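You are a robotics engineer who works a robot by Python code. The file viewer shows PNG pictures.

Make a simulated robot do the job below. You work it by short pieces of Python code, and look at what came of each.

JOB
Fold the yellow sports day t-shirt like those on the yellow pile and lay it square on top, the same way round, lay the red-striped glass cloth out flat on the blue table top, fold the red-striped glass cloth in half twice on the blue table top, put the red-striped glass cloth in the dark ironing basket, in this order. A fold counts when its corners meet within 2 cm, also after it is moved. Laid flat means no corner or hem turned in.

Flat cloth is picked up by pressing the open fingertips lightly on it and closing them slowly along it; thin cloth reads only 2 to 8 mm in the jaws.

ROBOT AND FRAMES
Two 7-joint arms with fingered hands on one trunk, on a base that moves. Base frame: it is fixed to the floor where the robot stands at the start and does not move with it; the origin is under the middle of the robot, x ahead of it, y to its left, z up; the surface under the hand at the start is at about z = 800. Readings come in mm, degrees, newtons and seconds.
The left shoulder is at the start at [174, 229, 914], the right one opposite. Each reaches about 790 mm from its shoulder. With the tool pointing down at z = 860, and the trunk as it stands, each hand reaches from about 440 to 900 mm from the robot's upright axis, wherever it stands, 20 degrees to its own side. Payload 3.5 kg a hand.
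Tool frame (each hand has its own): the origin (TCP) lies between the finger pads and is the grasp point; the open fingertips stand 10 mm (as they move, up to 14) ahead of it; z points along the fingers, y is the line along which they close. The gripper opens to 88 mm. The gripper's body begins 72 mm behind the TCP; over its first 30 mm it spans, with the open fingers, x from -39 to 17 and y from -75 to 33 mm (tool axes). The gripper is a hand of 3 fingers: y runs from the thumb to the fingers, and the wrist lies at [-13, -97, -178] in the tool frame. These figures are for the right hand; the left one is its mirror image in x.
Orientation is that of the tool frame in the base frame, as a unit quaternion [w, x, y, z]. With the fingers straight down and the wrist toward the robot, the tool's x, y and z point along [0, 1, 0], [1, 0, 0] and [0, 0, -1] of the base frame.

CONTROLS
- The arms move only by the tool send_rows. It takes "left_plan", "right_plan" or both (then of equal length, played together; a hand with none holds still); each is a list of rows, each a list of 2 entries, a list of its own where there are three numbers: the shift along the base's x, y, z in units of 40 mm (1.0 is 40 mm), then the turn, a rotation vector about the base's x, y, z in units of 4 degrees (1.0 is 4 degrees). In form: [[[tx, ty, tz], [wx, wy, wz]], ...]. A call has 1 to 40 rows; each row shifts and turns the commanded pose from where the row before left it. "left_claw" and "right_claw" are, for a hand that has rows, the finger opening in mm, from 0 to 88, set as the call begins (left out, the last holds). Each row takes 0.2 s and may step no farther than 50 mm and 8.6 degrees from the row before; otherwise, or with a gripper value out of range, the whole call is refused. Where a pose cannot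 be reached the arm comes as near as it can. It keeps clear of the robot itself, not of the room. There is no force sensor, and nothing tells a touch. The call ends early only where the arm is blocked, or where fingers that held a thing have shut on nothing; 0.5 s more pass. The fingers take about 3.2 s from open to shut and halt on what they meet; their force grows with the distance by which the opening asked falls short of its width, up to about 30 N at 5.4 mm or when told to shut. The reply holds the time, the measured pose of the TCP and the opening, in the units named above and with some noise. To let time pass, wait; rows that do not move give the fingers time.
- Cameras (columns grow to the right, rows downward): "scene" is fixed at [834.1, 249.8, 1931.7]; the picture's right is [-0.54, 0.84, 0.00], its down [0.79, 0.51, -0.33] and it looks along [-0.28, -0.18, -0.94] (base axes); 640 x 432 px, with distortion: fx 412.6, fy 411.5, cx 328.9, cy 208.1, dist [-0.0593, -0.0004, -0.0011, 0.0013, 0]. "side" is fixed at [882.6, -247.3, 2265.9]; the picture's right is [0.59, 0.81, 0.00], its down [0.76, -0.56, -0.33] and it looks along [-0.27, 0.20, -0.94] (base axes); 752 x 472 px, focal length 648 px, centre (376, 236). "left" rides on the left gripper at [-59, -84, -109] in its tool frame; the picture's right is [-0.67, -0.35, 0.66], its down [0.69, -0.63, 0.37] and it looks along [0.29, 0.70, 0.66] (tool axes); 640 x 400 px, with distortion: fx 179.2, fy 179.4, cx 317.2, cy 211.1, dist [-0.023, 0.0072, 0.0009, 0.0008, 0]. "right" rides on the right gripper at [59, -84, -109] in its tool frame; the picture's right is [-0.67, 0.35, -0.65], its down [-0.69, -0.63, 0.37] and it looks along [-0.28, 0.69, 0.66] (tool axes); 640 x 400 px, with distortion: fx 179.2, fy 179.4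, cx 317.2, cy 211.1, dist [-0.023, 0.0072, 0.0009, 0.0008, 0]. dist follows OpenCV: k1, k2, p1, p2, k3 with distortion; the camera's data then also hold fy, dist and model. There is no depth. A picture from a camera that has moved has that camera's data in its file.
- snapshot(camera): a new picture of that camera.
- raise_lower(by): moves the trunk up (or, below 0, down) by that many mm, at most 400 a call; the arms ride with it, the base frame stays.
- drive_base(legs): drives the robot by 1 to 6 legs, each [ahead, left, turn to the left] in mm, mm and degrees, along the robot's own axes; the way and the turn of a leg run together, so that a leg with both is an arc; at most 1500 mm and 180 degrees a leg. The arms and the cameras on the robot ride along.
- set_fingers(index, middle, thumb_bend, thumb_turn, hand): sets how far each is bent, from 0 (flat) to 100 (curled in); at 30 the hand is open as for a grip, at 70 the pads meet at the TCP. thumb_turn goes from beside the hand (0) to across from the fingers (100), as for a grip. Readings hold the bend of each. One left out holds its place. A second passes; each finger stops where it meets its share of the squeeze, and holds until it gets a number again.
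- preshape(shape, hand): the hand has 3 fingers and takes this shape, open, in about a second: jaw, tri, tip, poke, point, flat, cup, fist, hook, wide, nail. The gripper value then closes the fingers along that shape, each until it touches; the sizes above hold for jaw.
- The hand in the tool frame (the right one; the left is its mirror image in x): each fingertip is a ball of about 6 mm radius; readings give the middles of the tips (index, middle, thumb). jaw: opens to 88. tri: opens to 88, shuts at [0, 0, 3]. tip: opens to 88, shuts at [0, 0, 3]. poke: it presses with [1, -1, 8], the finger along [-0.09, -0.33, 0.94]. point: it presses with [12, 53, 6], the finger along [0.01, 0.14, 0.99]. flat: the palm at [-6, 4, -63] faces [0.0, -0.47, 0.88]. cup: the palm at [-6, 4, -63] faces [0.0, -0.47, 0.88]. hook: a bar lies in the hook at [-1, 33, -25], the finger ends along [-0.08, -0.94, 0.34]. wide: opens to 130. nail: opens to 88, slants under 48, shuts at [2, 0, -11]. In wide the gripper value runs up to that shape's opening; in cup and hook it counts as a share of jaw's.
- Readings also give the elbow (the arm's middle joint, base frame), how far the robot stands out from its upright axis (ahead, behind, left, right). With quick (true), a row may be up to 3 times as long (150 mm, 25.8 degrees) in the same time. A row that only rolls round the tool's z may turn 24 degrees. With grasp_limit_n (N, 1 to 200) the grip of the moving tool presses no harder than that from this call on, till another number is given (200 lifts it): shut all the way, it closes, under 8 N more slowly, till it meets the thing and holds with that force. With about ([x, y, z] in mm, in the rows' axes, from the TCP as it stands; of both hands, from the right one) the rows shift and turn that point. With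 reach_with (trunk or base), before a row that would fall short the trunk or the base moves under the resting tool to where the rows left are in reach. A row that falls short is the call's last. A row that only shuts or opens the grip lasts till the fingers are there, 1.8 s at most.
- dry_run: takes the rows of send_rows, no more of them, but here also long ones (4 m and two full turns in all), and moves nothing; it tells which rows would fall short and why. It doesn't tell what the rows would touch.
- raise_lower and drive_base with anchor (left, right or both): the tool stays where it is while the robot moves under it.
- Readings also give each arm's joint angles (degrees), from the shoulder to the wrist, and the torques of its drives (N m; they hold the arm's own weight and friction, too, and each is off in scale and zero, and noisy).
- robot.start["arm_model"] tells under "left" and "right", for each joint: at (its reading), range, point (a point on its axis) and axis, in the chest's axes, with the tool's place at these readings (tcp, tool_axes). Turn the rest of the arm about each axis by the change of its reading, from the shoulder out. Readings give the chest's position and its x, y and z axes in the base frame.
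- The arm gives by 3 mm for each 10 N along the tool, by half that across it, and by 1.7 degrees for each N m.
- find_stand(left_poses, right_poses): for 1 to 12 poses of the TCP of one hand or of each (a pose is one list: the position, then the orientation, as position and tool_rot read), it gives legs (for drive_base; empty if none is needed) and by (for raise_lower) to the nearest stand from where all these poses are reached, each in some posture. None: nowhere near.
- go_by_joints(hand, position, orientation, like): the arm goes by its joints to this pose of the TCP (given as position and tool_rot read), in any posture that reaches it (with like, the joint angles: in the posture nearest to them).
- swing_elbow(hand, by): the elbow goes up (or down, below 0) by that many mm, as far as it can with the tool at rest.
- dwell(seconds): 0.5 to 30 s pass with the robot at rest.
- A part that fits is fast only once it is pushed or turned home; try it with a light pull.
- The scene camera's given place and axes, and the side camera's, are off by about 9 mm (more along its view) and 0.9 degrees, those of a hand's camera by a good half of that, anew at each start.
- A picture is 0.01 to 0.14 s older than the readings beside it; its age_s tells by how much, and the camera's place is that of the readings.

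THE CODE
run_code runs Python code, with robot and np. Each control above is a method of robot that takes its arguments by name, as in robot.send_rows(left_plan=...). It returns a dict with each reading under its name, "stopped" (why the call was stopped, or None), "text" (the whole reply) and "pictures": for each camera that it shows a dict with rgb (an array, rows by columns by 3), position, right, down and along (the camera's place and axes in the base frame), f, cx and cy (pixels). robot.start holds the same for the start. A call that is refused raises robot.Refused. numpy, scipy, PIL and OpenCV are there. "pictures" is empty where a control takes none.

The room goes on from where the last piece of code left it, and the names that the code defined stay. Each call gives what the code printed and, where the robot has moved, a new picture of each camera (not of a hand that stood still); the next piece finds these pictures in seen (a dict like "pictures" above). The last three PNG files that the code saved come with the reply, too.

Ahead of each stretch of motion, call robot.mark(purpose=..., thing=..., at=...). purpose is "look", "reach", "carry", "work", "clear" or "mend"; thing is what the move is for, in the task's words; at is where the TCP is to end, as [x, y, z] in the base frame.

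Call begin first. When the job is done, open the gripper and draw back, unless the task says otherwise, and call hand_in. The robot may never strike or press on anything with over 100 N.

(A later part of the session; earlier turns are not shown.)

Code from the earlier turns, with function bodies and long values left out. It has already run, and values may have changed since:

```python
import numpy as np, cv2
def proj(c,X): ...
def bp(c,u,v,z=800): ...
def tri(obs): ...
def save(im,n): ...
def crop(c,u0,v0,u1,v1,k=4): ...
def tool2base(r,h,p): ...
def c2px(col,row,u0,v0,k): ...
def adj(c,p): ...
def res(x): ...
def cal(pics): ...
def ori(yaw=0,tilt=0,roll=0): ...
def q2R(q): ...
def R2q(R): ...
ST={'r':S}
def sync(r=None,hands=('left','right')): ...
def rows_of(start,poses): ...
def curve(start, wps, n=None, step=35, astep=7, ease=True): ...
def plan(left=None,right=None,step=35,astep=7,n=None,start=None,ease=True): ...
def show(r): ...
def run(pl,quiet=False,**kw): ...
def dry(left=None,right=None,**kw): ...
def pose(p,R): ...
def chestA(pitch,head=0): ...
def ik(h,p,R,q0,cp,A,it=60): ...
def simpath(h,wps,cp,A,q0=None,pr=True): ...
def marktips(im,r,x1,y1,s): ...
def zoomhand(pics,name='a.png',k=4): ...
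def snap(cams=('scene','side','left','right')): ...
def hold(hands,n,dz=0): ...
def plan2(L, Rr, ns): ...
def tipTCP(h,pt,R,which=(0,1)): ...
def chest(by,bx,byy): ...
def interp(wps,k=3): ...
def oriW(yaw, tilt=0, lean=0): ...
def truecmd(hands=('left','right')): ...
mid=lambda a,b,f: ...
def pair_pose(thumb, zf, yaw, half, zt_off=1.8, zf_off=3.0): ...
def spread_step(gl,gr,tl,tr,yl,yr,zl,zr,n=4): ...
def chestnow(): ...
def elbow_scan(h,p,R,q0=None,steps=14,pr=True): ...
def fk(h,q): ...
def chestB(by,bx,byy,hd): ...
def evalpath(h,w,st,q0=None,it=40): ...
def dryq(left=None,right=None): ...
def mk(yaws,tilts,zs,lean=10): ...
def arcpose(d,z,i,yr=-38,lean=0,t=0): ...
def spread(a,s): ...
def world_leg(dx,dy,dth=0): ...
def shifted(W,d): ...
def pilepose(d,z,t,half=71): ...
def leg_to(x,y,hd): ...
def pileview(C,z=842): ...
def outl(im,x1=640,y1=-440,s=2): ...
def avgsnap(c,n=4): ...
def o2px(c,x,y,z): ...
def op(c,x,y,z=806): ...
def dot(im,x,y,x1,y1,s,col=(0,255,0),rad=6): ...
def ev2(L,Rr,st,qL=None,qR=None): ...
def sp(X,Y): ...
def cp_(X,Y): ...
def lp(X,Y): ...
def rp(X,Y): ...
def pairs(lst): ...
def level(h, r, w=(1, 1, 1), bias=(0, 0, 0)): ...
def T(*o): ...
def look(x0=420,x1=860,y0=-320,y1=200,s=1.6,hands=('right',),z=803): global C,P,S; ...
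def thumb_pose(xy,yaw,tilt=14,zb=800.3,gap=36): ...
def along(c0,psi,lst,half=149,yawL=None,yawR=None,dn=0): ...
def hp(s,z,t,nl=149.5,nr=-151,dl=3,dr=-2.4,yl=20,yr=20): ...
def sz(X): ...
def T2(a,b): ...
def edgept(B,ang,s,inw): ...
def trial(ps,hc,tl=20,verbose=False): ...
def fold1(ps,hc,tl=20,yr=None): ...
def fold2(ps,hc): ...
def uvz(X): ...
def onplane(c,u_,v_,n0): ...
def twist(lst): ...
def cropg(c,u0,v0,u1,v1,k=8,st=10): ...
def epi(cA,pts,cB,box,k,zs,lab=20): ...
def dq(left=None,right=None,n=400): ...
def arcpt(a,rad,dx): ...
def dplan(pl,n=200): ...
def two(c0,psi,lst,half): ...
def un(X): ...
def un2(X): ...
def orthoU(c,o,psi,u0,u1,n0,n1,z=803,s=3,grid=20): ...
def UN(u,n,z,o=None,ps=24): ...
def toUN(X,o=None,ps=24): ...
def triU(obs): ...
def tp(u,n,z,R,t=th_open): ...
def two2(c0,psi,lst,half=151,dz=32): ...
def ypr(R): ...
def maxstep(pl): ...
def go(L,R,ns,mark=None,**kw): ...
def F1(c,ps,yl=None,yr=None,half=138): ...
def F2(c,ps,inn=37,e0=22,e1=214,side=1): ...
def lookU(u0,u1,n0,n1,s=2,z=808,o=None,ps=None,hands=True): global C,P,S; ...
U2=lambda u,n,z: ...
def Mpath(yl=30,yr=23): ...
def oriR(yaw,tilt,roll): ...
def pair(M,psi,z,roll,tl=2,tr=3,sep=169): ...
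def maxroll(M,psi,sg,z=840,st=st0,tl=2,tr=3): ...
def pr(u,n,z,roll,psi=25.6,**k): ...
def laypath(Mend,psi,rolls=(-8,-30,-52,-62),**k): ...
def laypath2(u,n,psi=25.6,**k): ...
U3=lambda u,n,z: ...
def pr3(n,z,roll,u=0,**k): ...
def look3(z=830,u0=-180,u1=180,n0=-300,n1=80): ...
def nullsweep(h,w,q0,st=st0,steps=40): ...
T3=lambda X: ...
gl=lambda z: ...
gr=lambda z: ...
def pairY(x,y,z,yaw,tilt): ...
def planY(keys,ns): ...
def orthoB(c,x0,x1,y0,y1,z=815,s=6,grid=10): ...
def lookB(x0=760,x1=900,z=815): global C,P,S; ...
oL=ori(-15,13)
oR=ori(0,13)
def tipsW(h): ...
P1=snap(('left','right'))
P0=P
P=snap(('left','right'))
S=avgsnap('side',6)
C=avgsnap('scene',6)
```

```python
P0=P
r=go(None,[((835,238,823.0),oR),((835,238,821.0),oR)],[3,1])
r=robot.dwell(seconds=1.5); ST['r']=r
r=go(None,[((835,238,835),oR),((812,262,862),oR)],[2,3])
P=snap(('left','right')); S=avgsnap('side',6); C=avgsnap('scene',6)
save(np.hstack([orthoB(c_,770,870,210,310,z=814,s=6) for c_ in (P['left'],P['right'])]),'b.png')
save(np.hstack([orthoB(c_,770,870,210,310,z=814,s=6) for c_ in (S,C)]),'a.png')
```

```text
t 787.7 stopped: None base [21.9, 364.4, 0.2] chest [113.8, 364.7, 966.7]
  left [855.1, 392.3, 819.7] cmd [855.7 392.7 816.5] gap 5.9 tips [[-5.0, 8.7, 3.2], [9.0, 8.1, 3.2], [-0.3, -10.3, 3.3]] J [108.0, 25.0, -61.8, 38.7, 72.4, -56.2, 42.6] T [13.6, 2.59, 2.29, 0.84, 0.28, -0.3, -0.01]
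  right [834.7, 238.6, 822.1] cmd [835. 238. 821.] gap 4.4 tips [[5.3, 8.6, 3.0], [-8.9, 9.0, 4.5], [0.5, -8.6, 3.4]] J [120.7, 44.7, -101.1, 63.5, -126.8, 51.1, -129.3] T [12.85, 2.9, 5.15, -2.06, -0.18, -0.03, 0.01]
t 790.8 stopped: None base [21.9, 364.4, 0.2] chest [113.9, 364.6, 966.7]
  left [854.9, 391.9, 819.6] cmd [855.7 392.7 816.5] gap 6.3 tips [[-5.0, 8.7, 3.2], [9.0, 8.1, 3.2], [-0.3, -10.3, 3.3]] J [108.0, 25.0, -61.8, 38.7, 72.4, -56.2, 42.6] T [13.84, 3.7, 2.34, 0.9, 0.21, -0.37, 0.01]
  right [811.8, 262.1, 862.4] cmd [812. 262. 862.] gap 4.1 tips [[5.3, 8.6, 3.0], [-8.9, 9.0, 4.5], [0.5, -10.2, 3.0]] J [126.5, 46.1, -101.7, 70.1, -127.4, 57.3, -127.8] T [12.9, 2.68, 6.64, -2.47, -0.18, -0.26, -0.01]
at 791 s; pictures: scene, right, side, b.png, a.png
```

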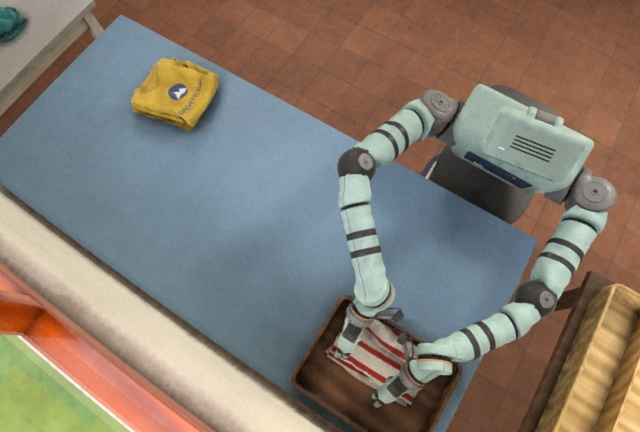

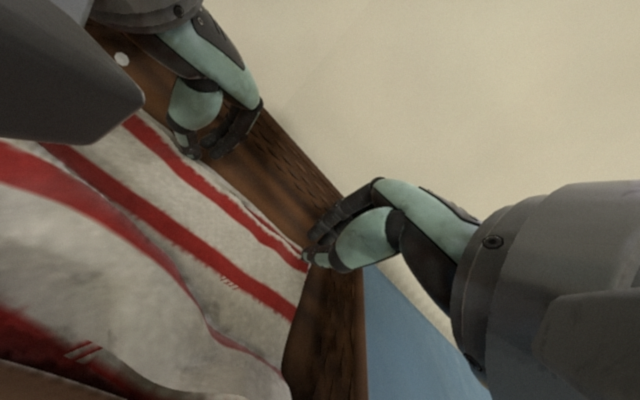

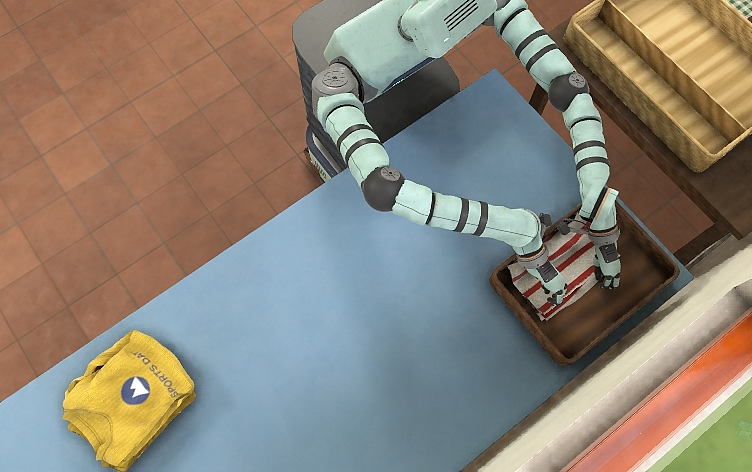

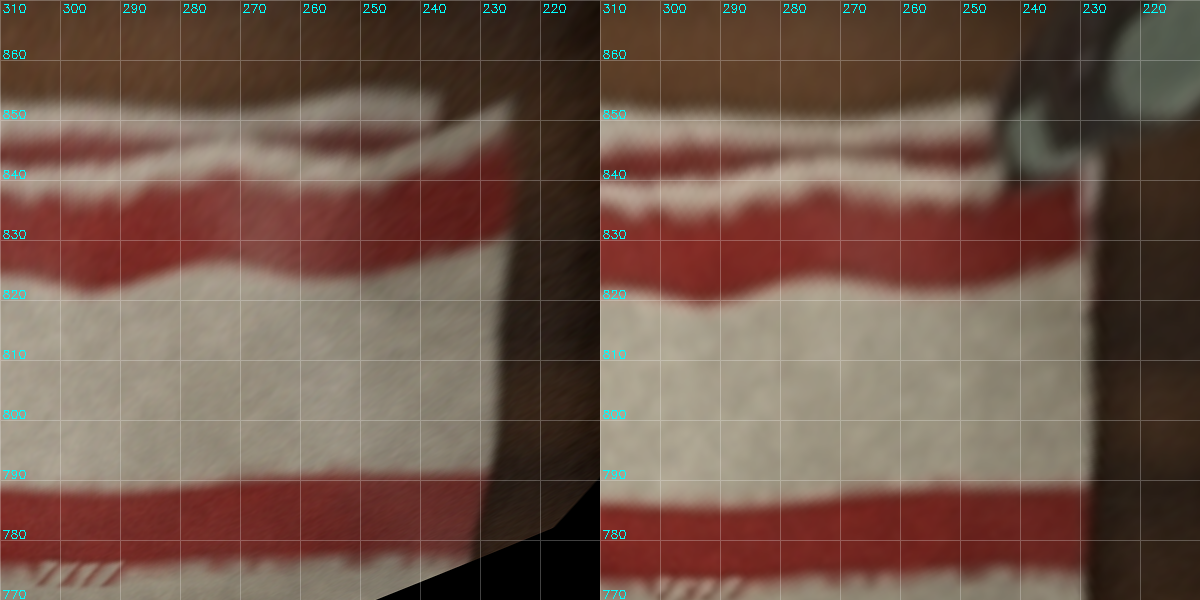

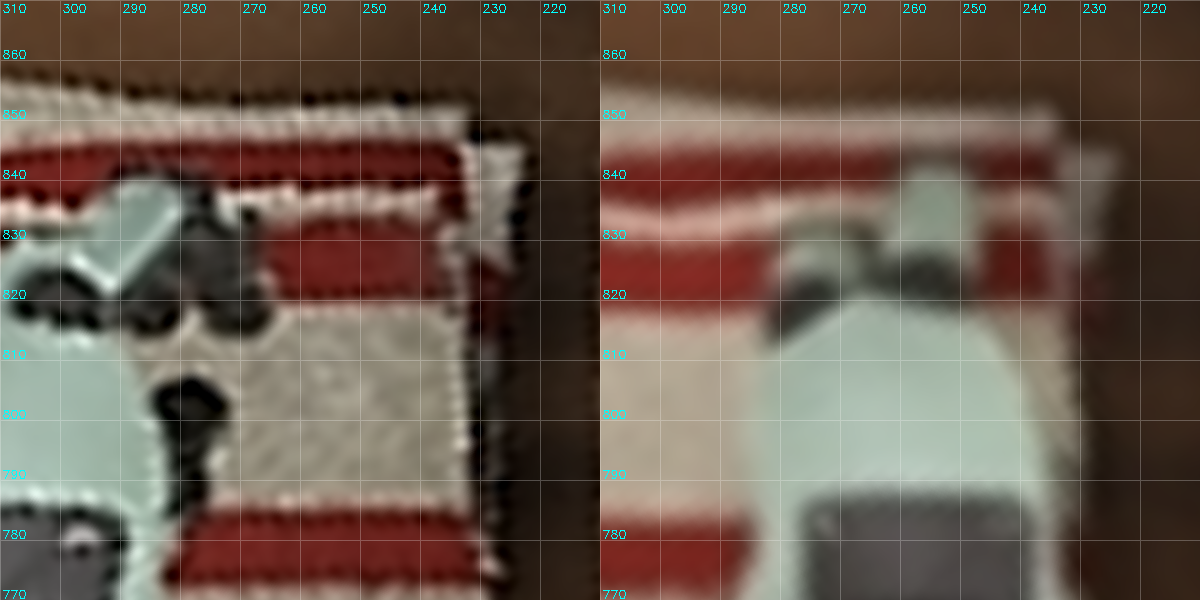

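```python
def triO(obs,z=814):
    return tri([(c_,*proj(c_,np.array([x,y,z],float))) for c_,x,y in obs])
Ro,e1=triO([(P['left'],853.5,224.5),(S,838.5,236.5)]); Ri,e2=triO([(P['left'],854,237),(S,852,232)])
print(Ro.round(1),e1,Ri.round(1),e2)
Li=bp(S,*proj(S,np.array([845.5,222.5,814.])),810); print(Li.round(1))
print([round(float(np.linalg.norm(a-b)),1) for a,b in ((Ro,Ri),(Ro,Li),(Ri,Li))])
save(crop(P['left'],400,20,560,140,8),'c.png')
save(np.hstack([orthoB(c_,690,880,380,500,z=816,s=4.5) for c_ in (S,C,P['left'])]),'b.png')
```

```text
[840.7 235.5 821.8] [2.5624278143324344, 2.5624278143326147] [853.7 234.  812.4] [2.2797482665796514, 2.279748266579921]
[845.4 223.8 810. ]
[16.1, 17.3, 13.4]
at 791 s; pictures: c.png, b.png
```

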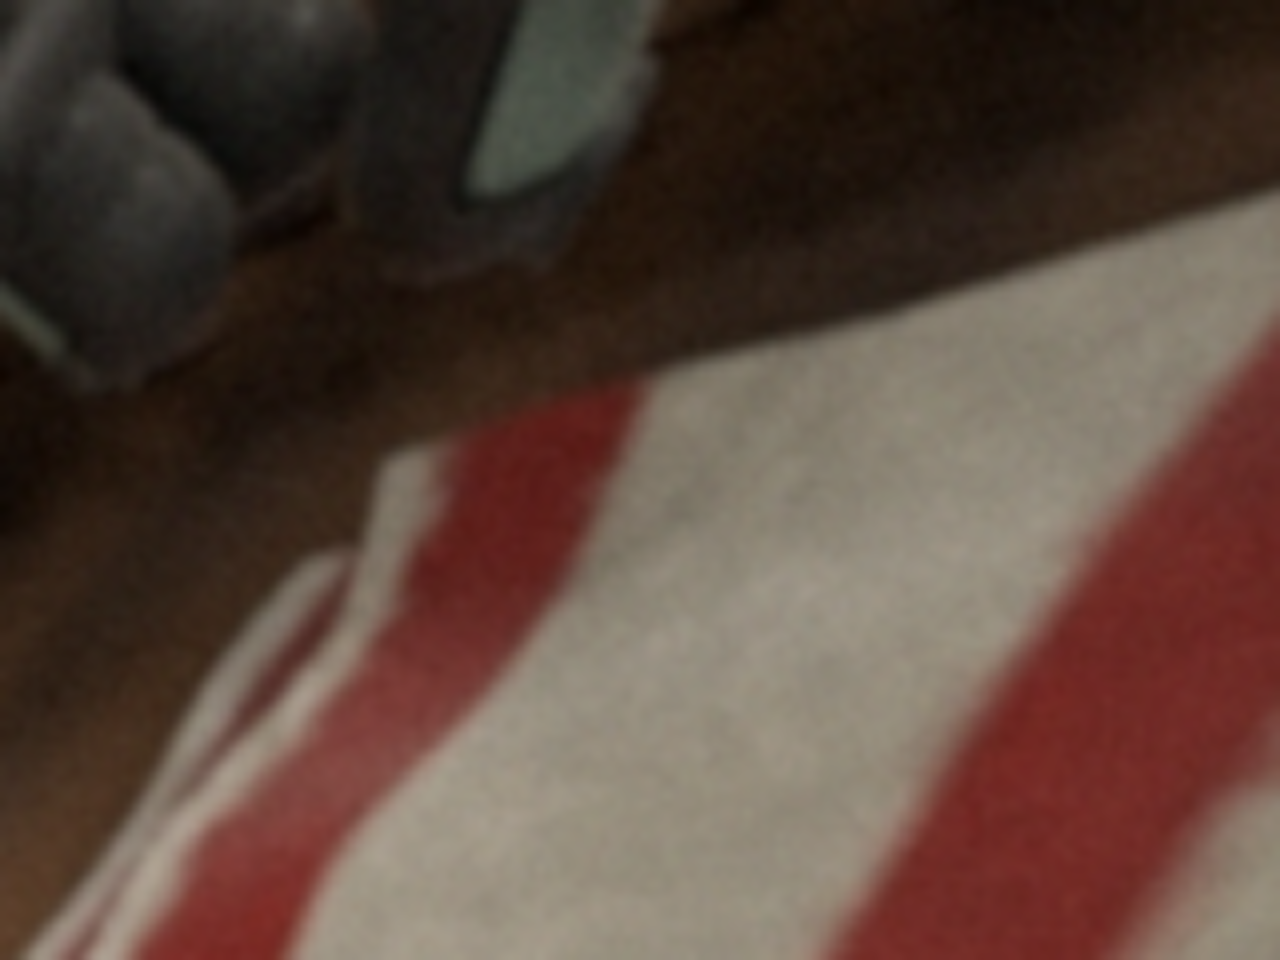

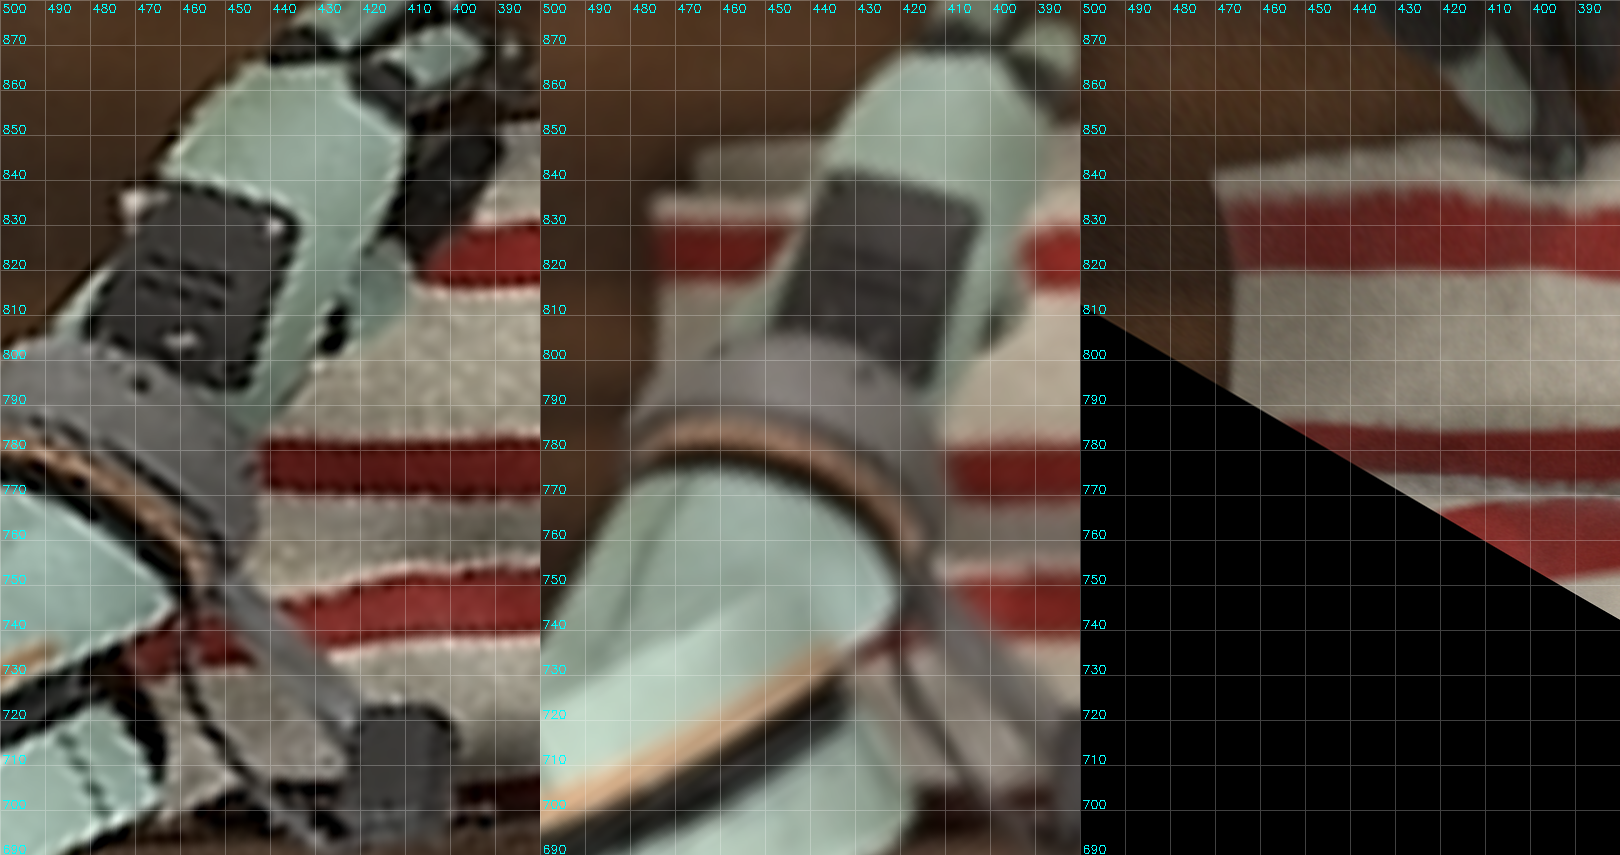

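```python
oL0=ori(0,13)
Lw=[((855.7,392.7,838),oL),((828,448,842),oL0),((824,452,822.3),oL0)]
Rw=[((816,260,855),oR),((826,254,842),oR),((829,253,822.3),oR)]
print(dq(Lw+[((859,460,822.3),oL0)],Rw+[((864,261,822.3),oR)]))
r=go(Lw,Rw,[2,5,4],mark=('work',))
print(r['left_elbow'],r['right_elbow'],tipsW('left'),tipsW('right'))
P=snap(('left','right'))
save(np.hstack([crop(P[h],230,170,410,330,4) for h in ('left','right')]),'c.png')
```

```text
every row is in reach
t 794.1 stopped: None base [21.9, 364.4, 0.2] chest [115.2, 364.8, 965.5]
  left [824.3, 451.1, 822.4] cmd [824.  452.  822.3] gap 5.9 tips [[-5.0, 8.7, 3.2], [9.0, 8.9, 2.6], [0.2, -9.0, 3.0]] J [105.7, 38.7, -67.2, 63.8, 66.6, -72.5, 76.4] T [17.55, 5.0, 5.17, 0.6, -0.27, 0.04, 0.08]
  right [829.2, 253.5, 821.8] cmd [829.  253.  822.3] gap 7.8 tips [[5.3, 8.6, 3.0], [-8.9, 9.0, 4.5], [0.5, -10.9, 2.6]] J [121.8, 43.9, -101.6, 65.2, -128.3, 52.8, -127.1] T [13.49, 3.17, 5.98, -1.56, -0.2, -0.19, 0.09]
[470.0, 654.0, 962.0] [463.0, 72.0, 1034.0] [[833.5 446.1 821.2]
 [833.6 460.1 821.9]
 [816.2 451.3 817.5]] [[838.2 258.8 820.8]
 [839.  244.6 819.5]
 [819.2 253.9 816.8]]
at 794 s; pictures: scene, right, left, side, c.png
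```

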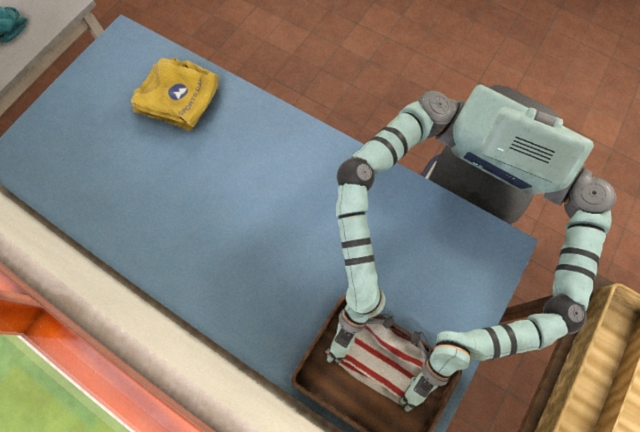

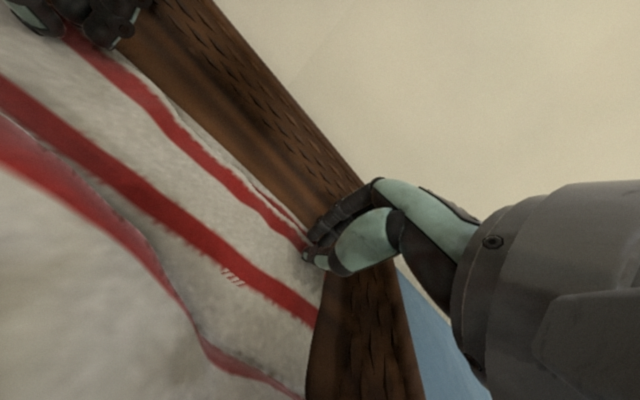

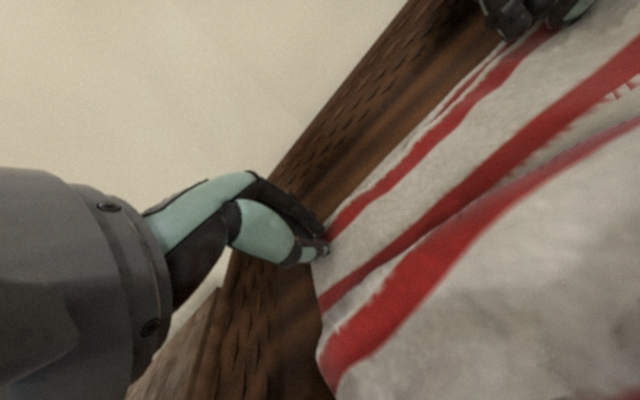

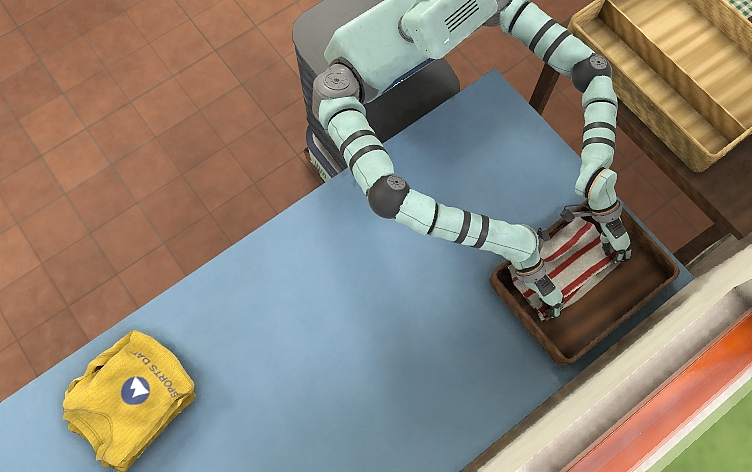

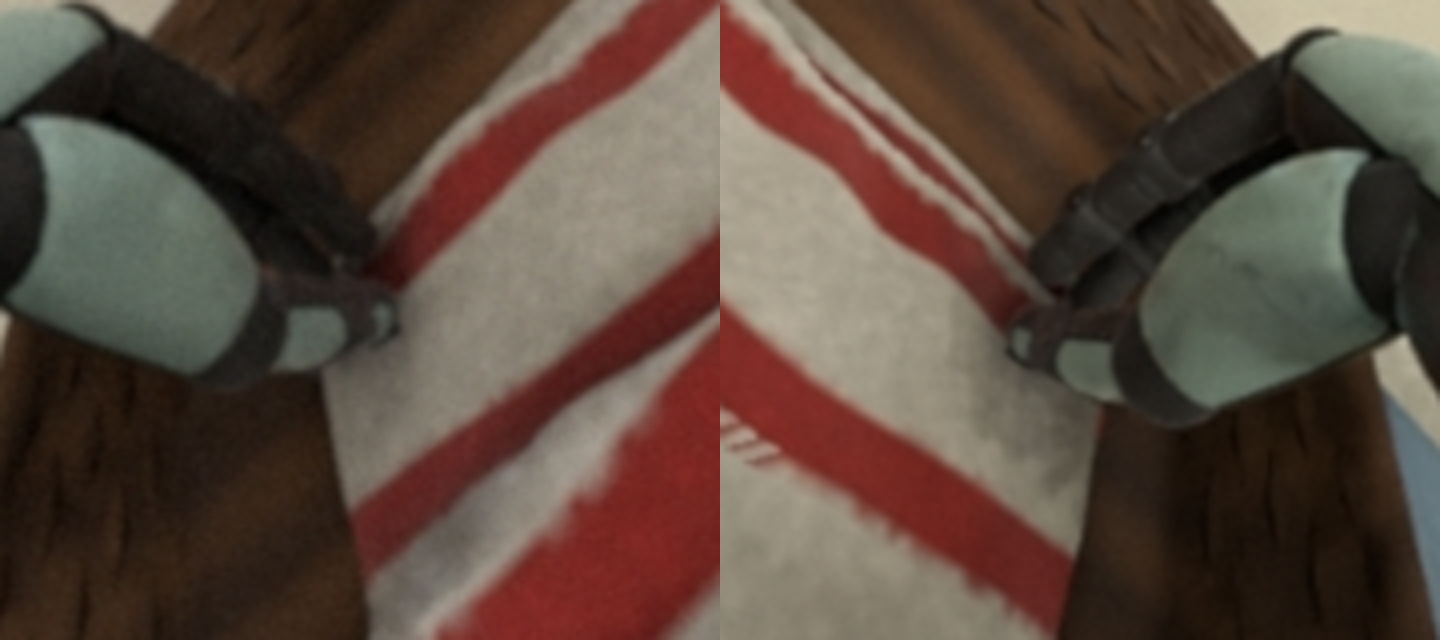

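```python
r=go([((839,455,822.0),oL0)],[((844,256,822.3),oR)],[4])
print(r['left_elbow'],tipsW('left'),tipsW('right'))
lookB(690,900)
```

```text
t 795.3 stopped: None base [21.9, 364.4, 0.2] chest [115.1, 364.9, 965.5]
  left [839.1, 454.1, 822.0] cmd [839. 455. 822.] gap 5.9 tips [[-5.0, 8.7, 3.2], [9.0, 8.9, 2.6], [0.0, -10.4, 3.3]] J [106.3, 36.4, -66.8, 57.5, 66.7, -69.4, 71.8] T [16.74, 4.28, 4.55, 0.78, -0.25, 0.12, 0.08]
  right [844.9, 256.7, 822.1] cmd [844.  256.  822.3] gap 4.4 tips [[5.2, 5.2, 2.2], [-8.5, 5.1, 3.7], [0.2, -6.4, 0.7]] J [120.7, 40.4, -100.5, 57.7, -124.7, 51.4, -131.9] T [14.04, 3.65, 5.55, -1.78, -0.27, -0.25, 0.09]
[472.0, 642.0, 961.0] [[848.3 449.1 820.8]
 [848.4 463.1 821.5]
 [829.7 454.1 816.5]] [[850.4 261.9 821.1]
 [850.7 248.2 819.7]
 [838.8 256.9 820. ]]
at 795 s; pictures: scene, right, left, side, a.png
```

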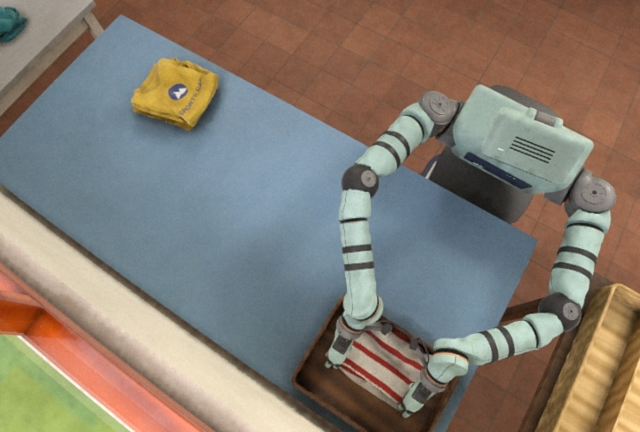

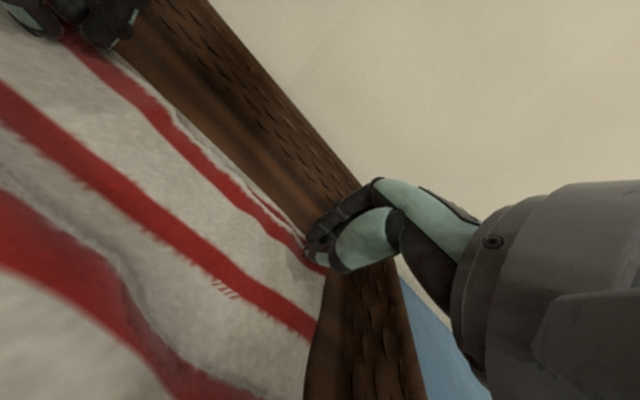

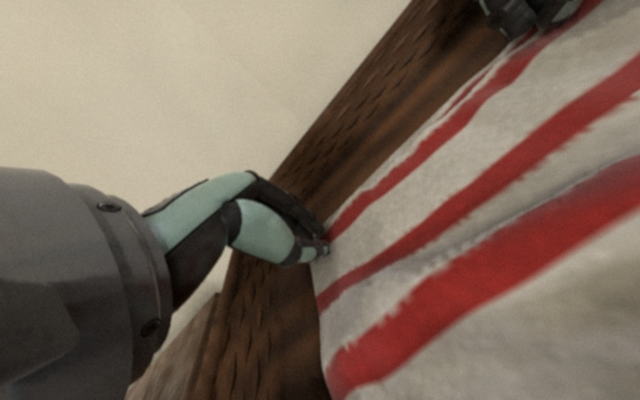

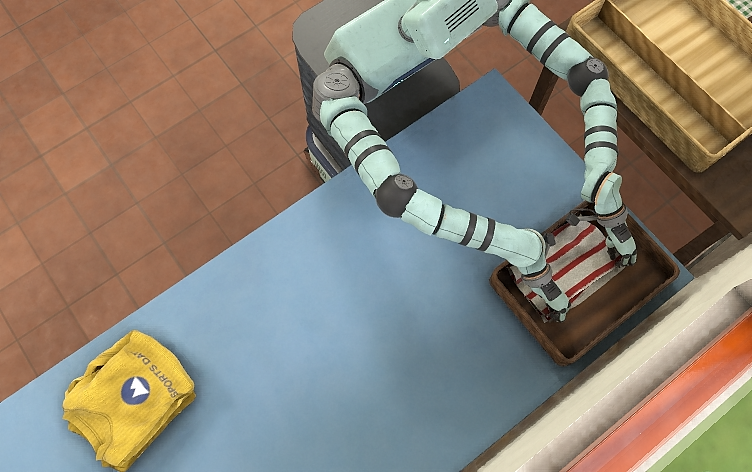

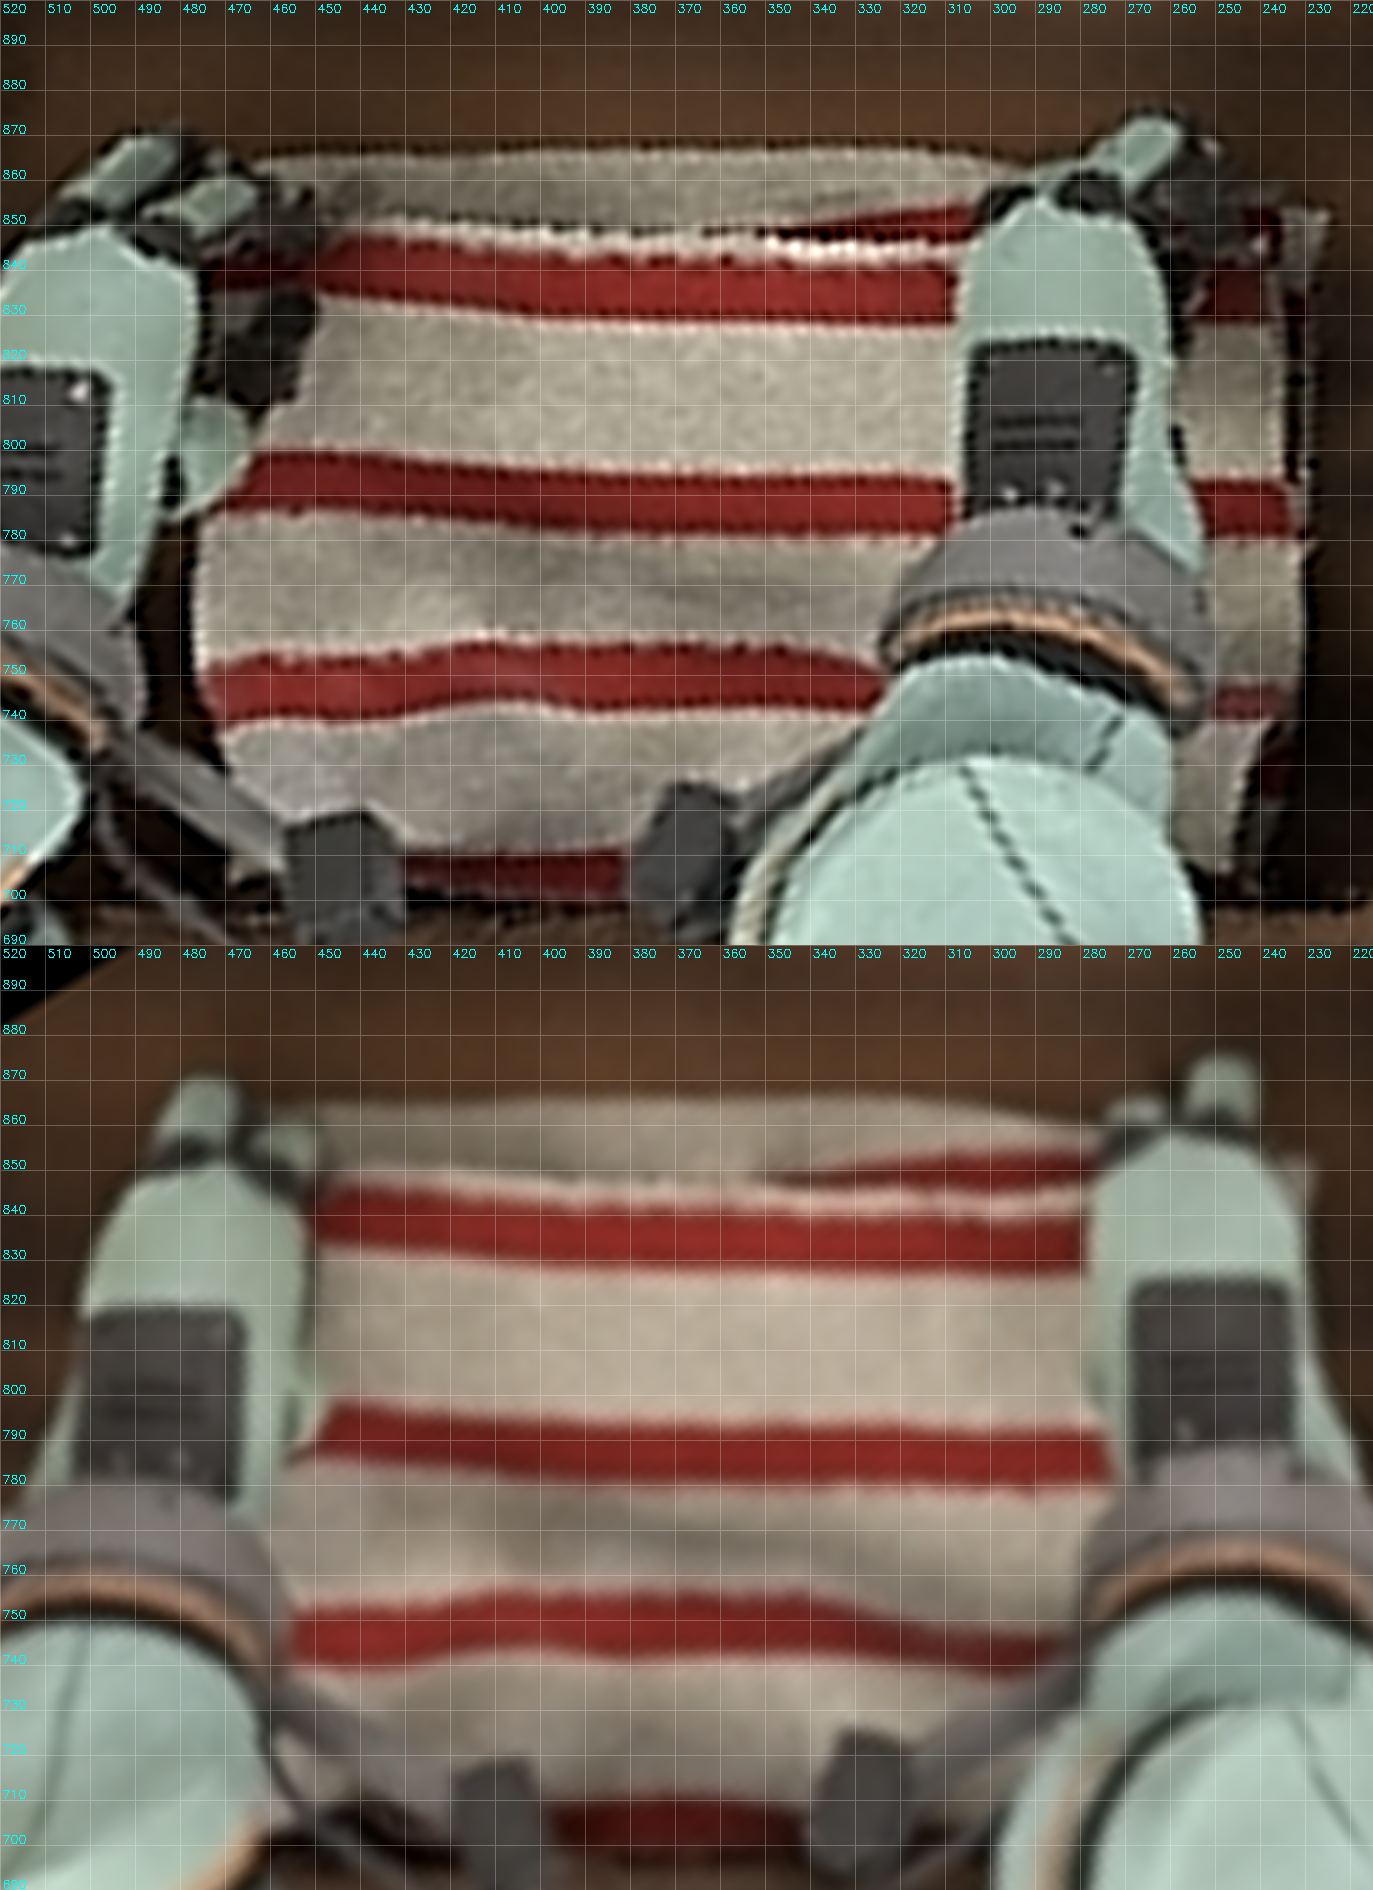

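```python
r=go([((839,455,822.0),oL0),((856,458,822.0),oL0)],[((843,256,821.2),oR),((864,259,821.2),oR)],[1,6])
print(r['left_elbow'],tipsW('left'),tipsW('right'))
lookB(690,900)
```

```text
t 797.3 stopped: None base [21.9, 364.4, 0.2] chest [114.4, 365.1, 965.6]
  left [856.5, 457.5, 822.1] cmd [856. 458. 822.] gap 6.3 tips [[-5.0, 8.7, 3.2], [9.0, 8.9, 2.6], [-0.5, -8.6, 2.2]] J [107.3, 32.9, -66.2, 48.2, 67.4, -65.5, 65.1] T [18.12, 4.2, 4.27, 0.36, -0.21, 0.24, 0.01]
  right [864.4, 260.3, 821.9] cmd [864.  259.  821.2] gap 7.8 tips [[5.1, 7.3, 3.2], [-9.2, 9.0, 3.1], [-0.6, -11.6, 1.9]] J [119.0, 35.1, -98.6, 46.3, -119.3, 49.9, -140.1] T [12.46, 3.28, 3.6, -1.34, -0.13, -0.17, 0.06]
[474.0, 622.0, 962.0] [[865.7 452.5 820.9]
 [865.8 466.5 821.6]
 [848.6 457.  818. ]] [[872.2 265.4 820.4]
 [873.9 251.1 821. ]
 [853.5 259.6 817.4]]
at 797 s; pictures: scene, right, left, side, a.png
```

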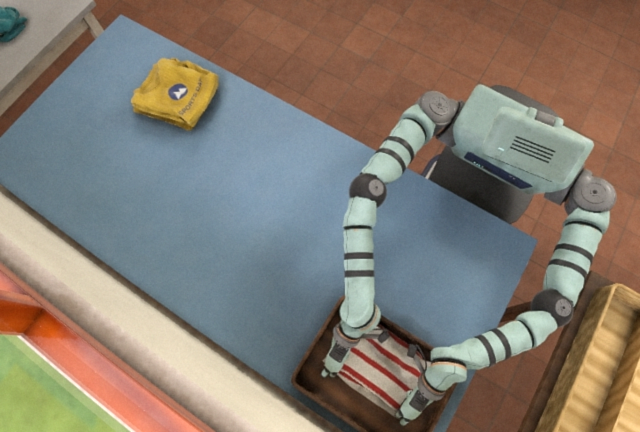

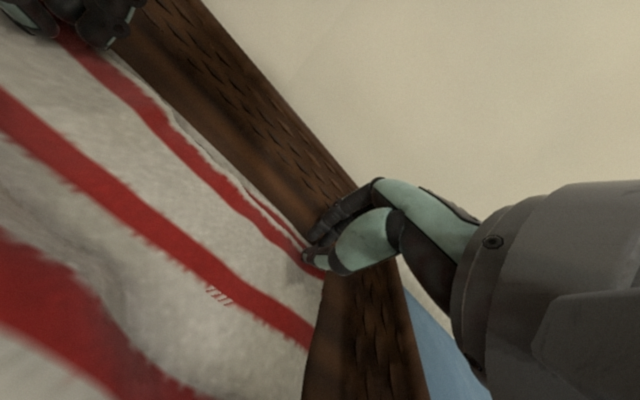

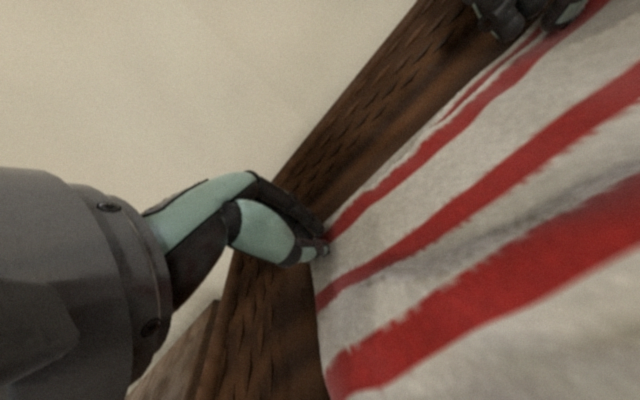

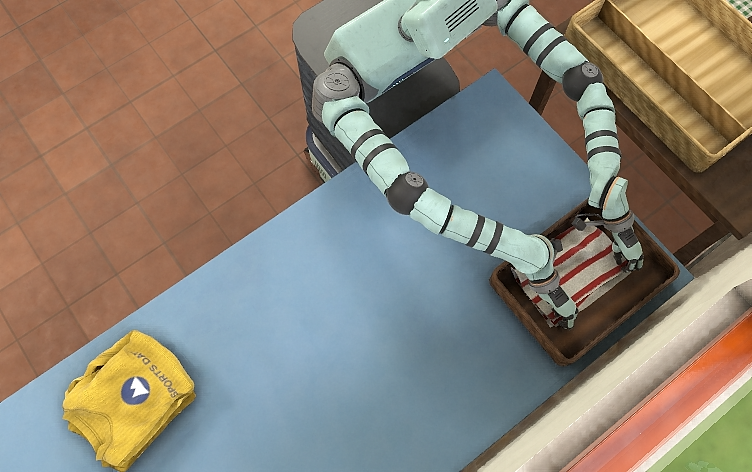

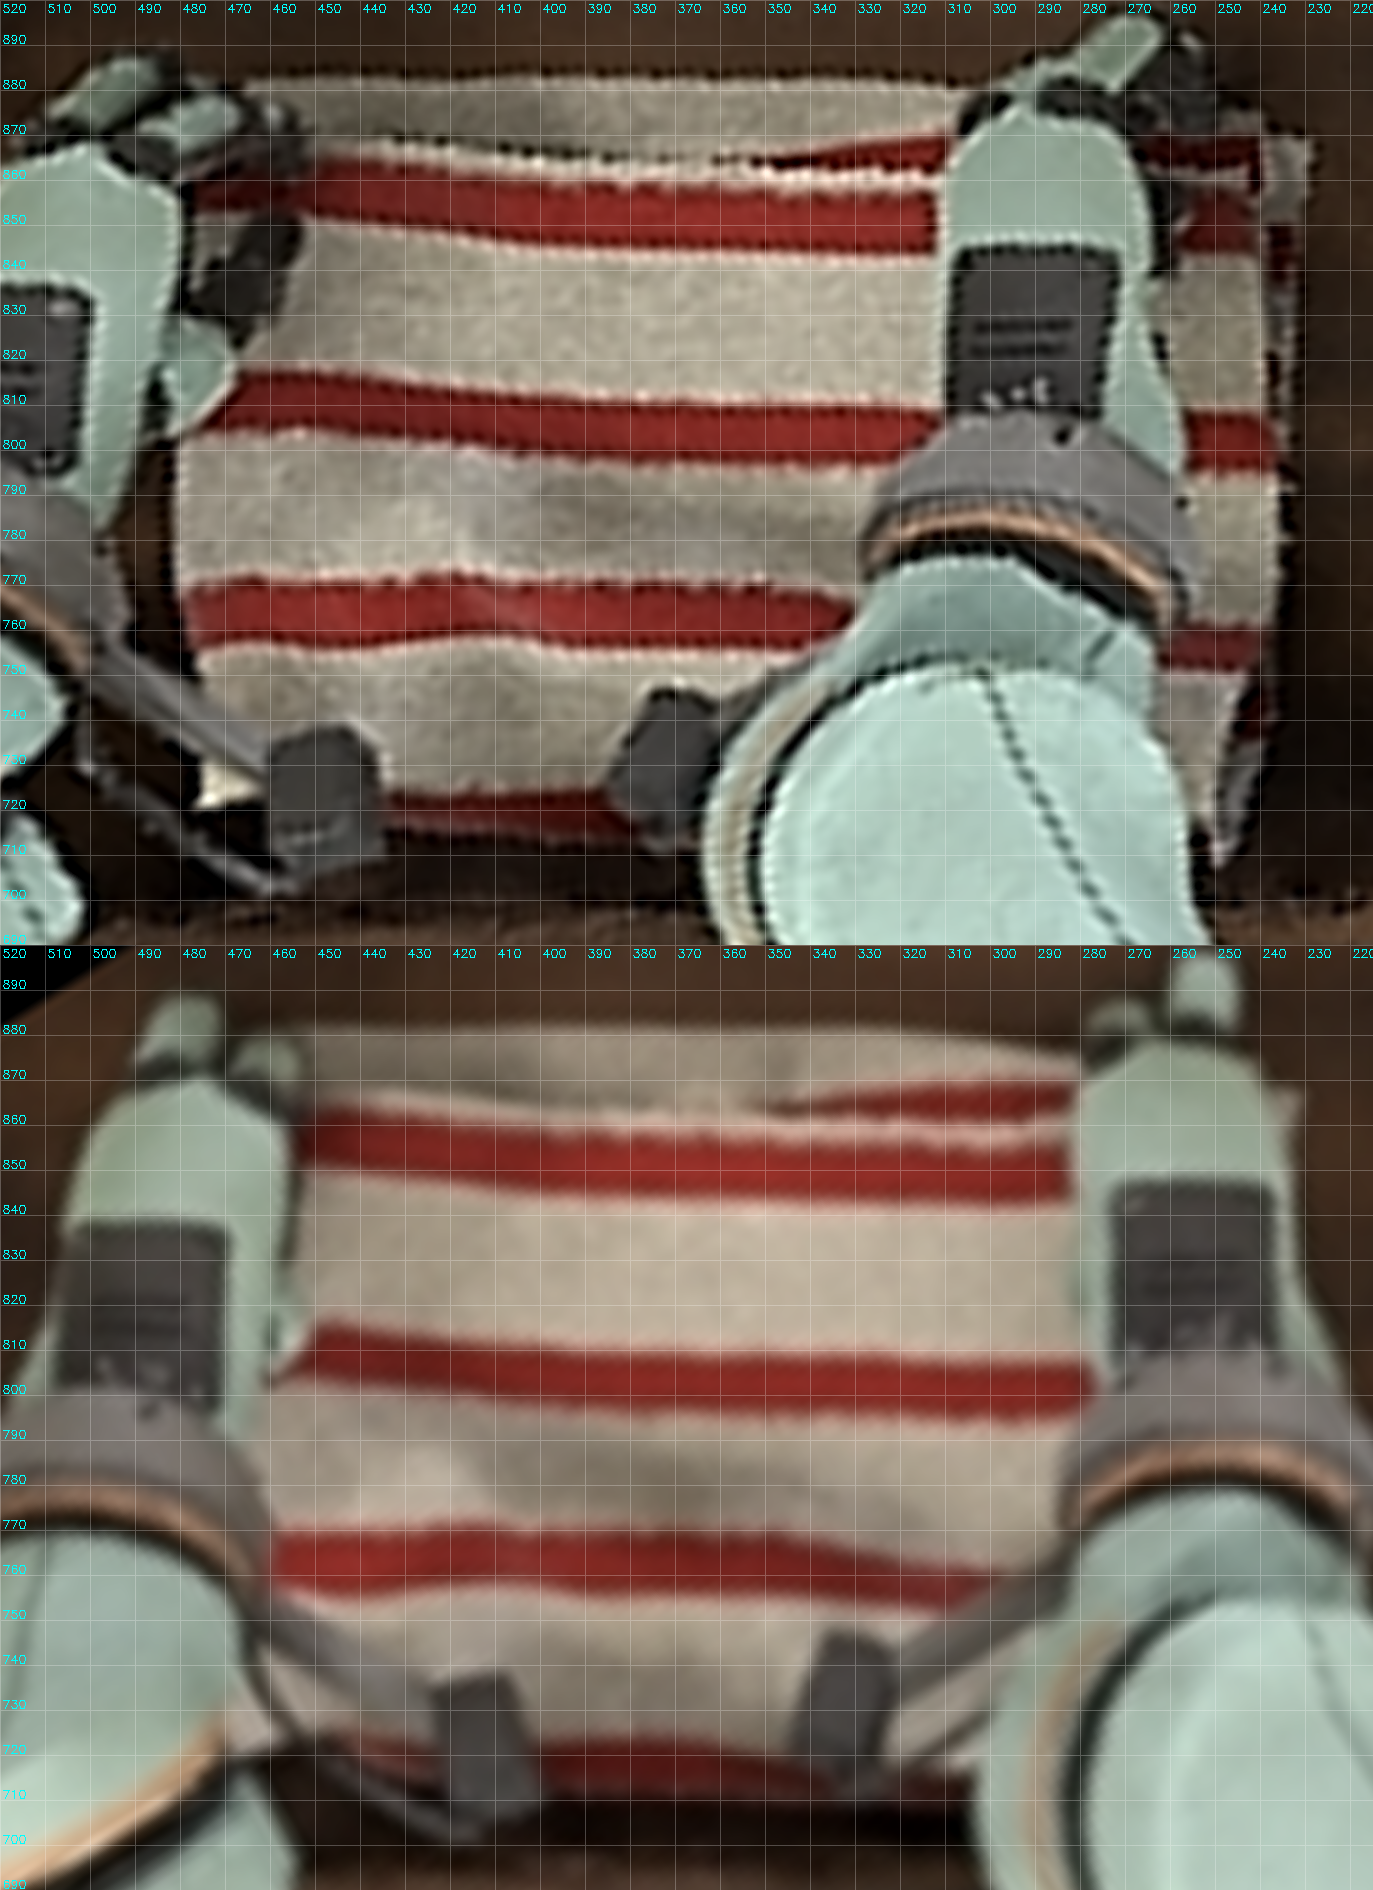

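```python
r=go([((856,458,842),oL0)],[((864,259,842),oR)],[3],mark=('clear',))
r=go([((840,470,890),oL0),((800,530,935),ori(-5,10))],[((850,235,890),oR),((835,125,925),ori(8,10))],[3,5],left_claw=60,right_claw=60)
print(r['left_elbow'],r['right_elbow'])
lookB(690,900)
save(np.hstack([orthoB(c_,820,890,215,285,z=812,s=8) for c_ in (S,C,avgsnap('right',6))]),'b.png')
```

```text
t 798.9 stopped: None base [21.9, 364.4, 0.2] chest [115.4, 364.9, 965.5]
  left [856.0, 457.7, 842.0] cmd [856. 458. 842.] gap 6.3 tips [[-5.0, 8.7, 3.2], [9.0, 8.9, 2.6], [-0.5, -8.6, 2.2]] J [108.8, 33.6, -65.1, 48.9, 68.8, -67.9, 64.9] T [17.54, 4.97, 4.43, 0.86, -0.18, 0.12, 0.08]
  right [865.1, 259.9, 841.4] cmd [864. 259. 842.] gap 7.0 tips [[5.1, 7.3, 3.2], [-9.2, 9.0, 3.1], [0.1, -9.8, 2.1]] J [120.8, 35.7, -98.3, 46.3, -118.1, 51.5, -142.2] T [13.94, 3.16, 4.89, -2.31, -0.15, -0.28, -0.01]
right hand would fall short: row 8 (row 8: joint 7 at its end (1 is at the shoulder); short by 5.0 mm and 0.0 degrees; another posture of the arm reaches the last pose; with reach_with the robot looks
Traceback (most recent call last):
  File "code402", line 3, in <module>
    print(r['left_elbow'],r['right_elbow'])
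          ~^^^^^^^^^^^^^^
TypeError: 'NoneType' object is not subscriptable
at 799 s; pictures: scene, right, left, side
```

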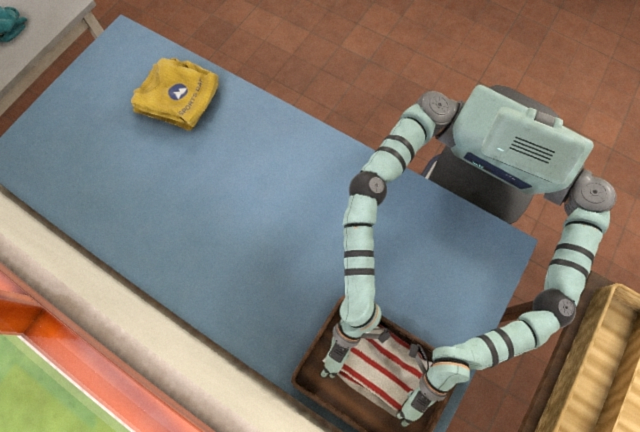

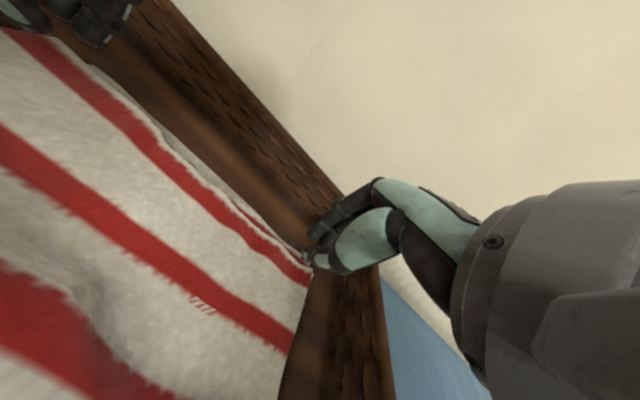

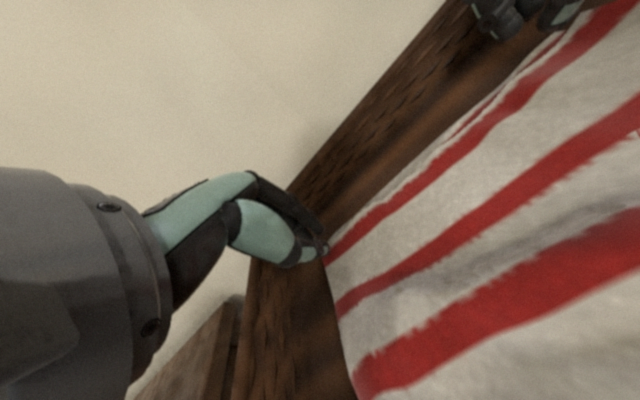

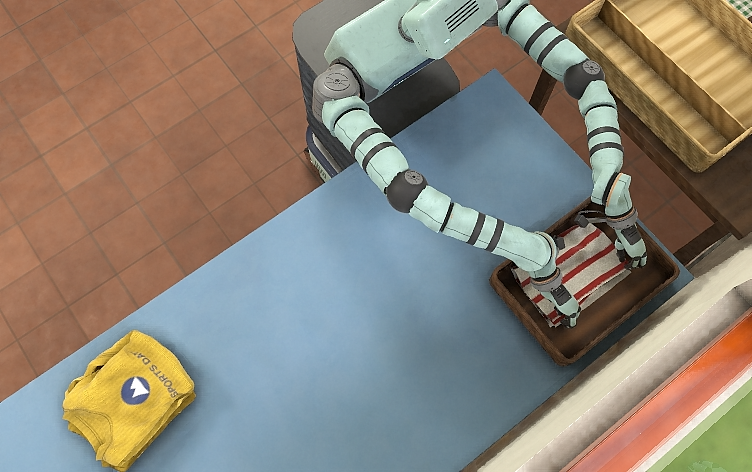

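```python
r=go([((840,470,890),oL0),((790,530,940),ori(-5,12))],[((850,235,890),oR),((820,125,930),ori(-3,18))],[3,5],mark=('clear',),left_claw=60,right_claw=60)
if r:
    print(r['left_elbow'],r['right_elbow'])
    lookB(690,900)
    A=avgsnap('right',8)
    save(np.hstack([orthoB(c_,820,890,215,285,z=812,s=8) for c_ in (S,C,A)]),'b.png')
```

```text
t 801.6 stopped: None base [21.9, 364.4, 0.2] chest [114.6, 364.8, 966.3]
  left [789.1, 529.6, 940.4] cmd [790. 530. 940.] gap 59.6 tips [[-4.3, 35.5, 3.0], [10.0, 36.1, 2.8], [-0.4, -36.6, 3.6]] J [110.0, 55.8, -59.5, 76.0, 84.0, -81.4, 65.4] T [15.99, 4.12, 5.51, 0.15, -0.24, 0.16, 0.07]
  right [819.8, 125.2, 929.9] cmd [820. 125. 930.] gap 59.9 tips [[4.6, 35.6, 3.2], [-9.3, 36.1, 2.6], [0.5, -36.1, 3.0]] J [128.6, 64.0, -100.3, 74.2, -123.5, 53.5, -138.4] T [12.05, 1.5, 7.23, -2.15, -0.17, -0.25, 0.0]
[441.0, 730.0, 1013.0] [413.0, -16.0, 1081.0]
at 802 s; pictures: scene, right, left, side, a.png, b.png
```

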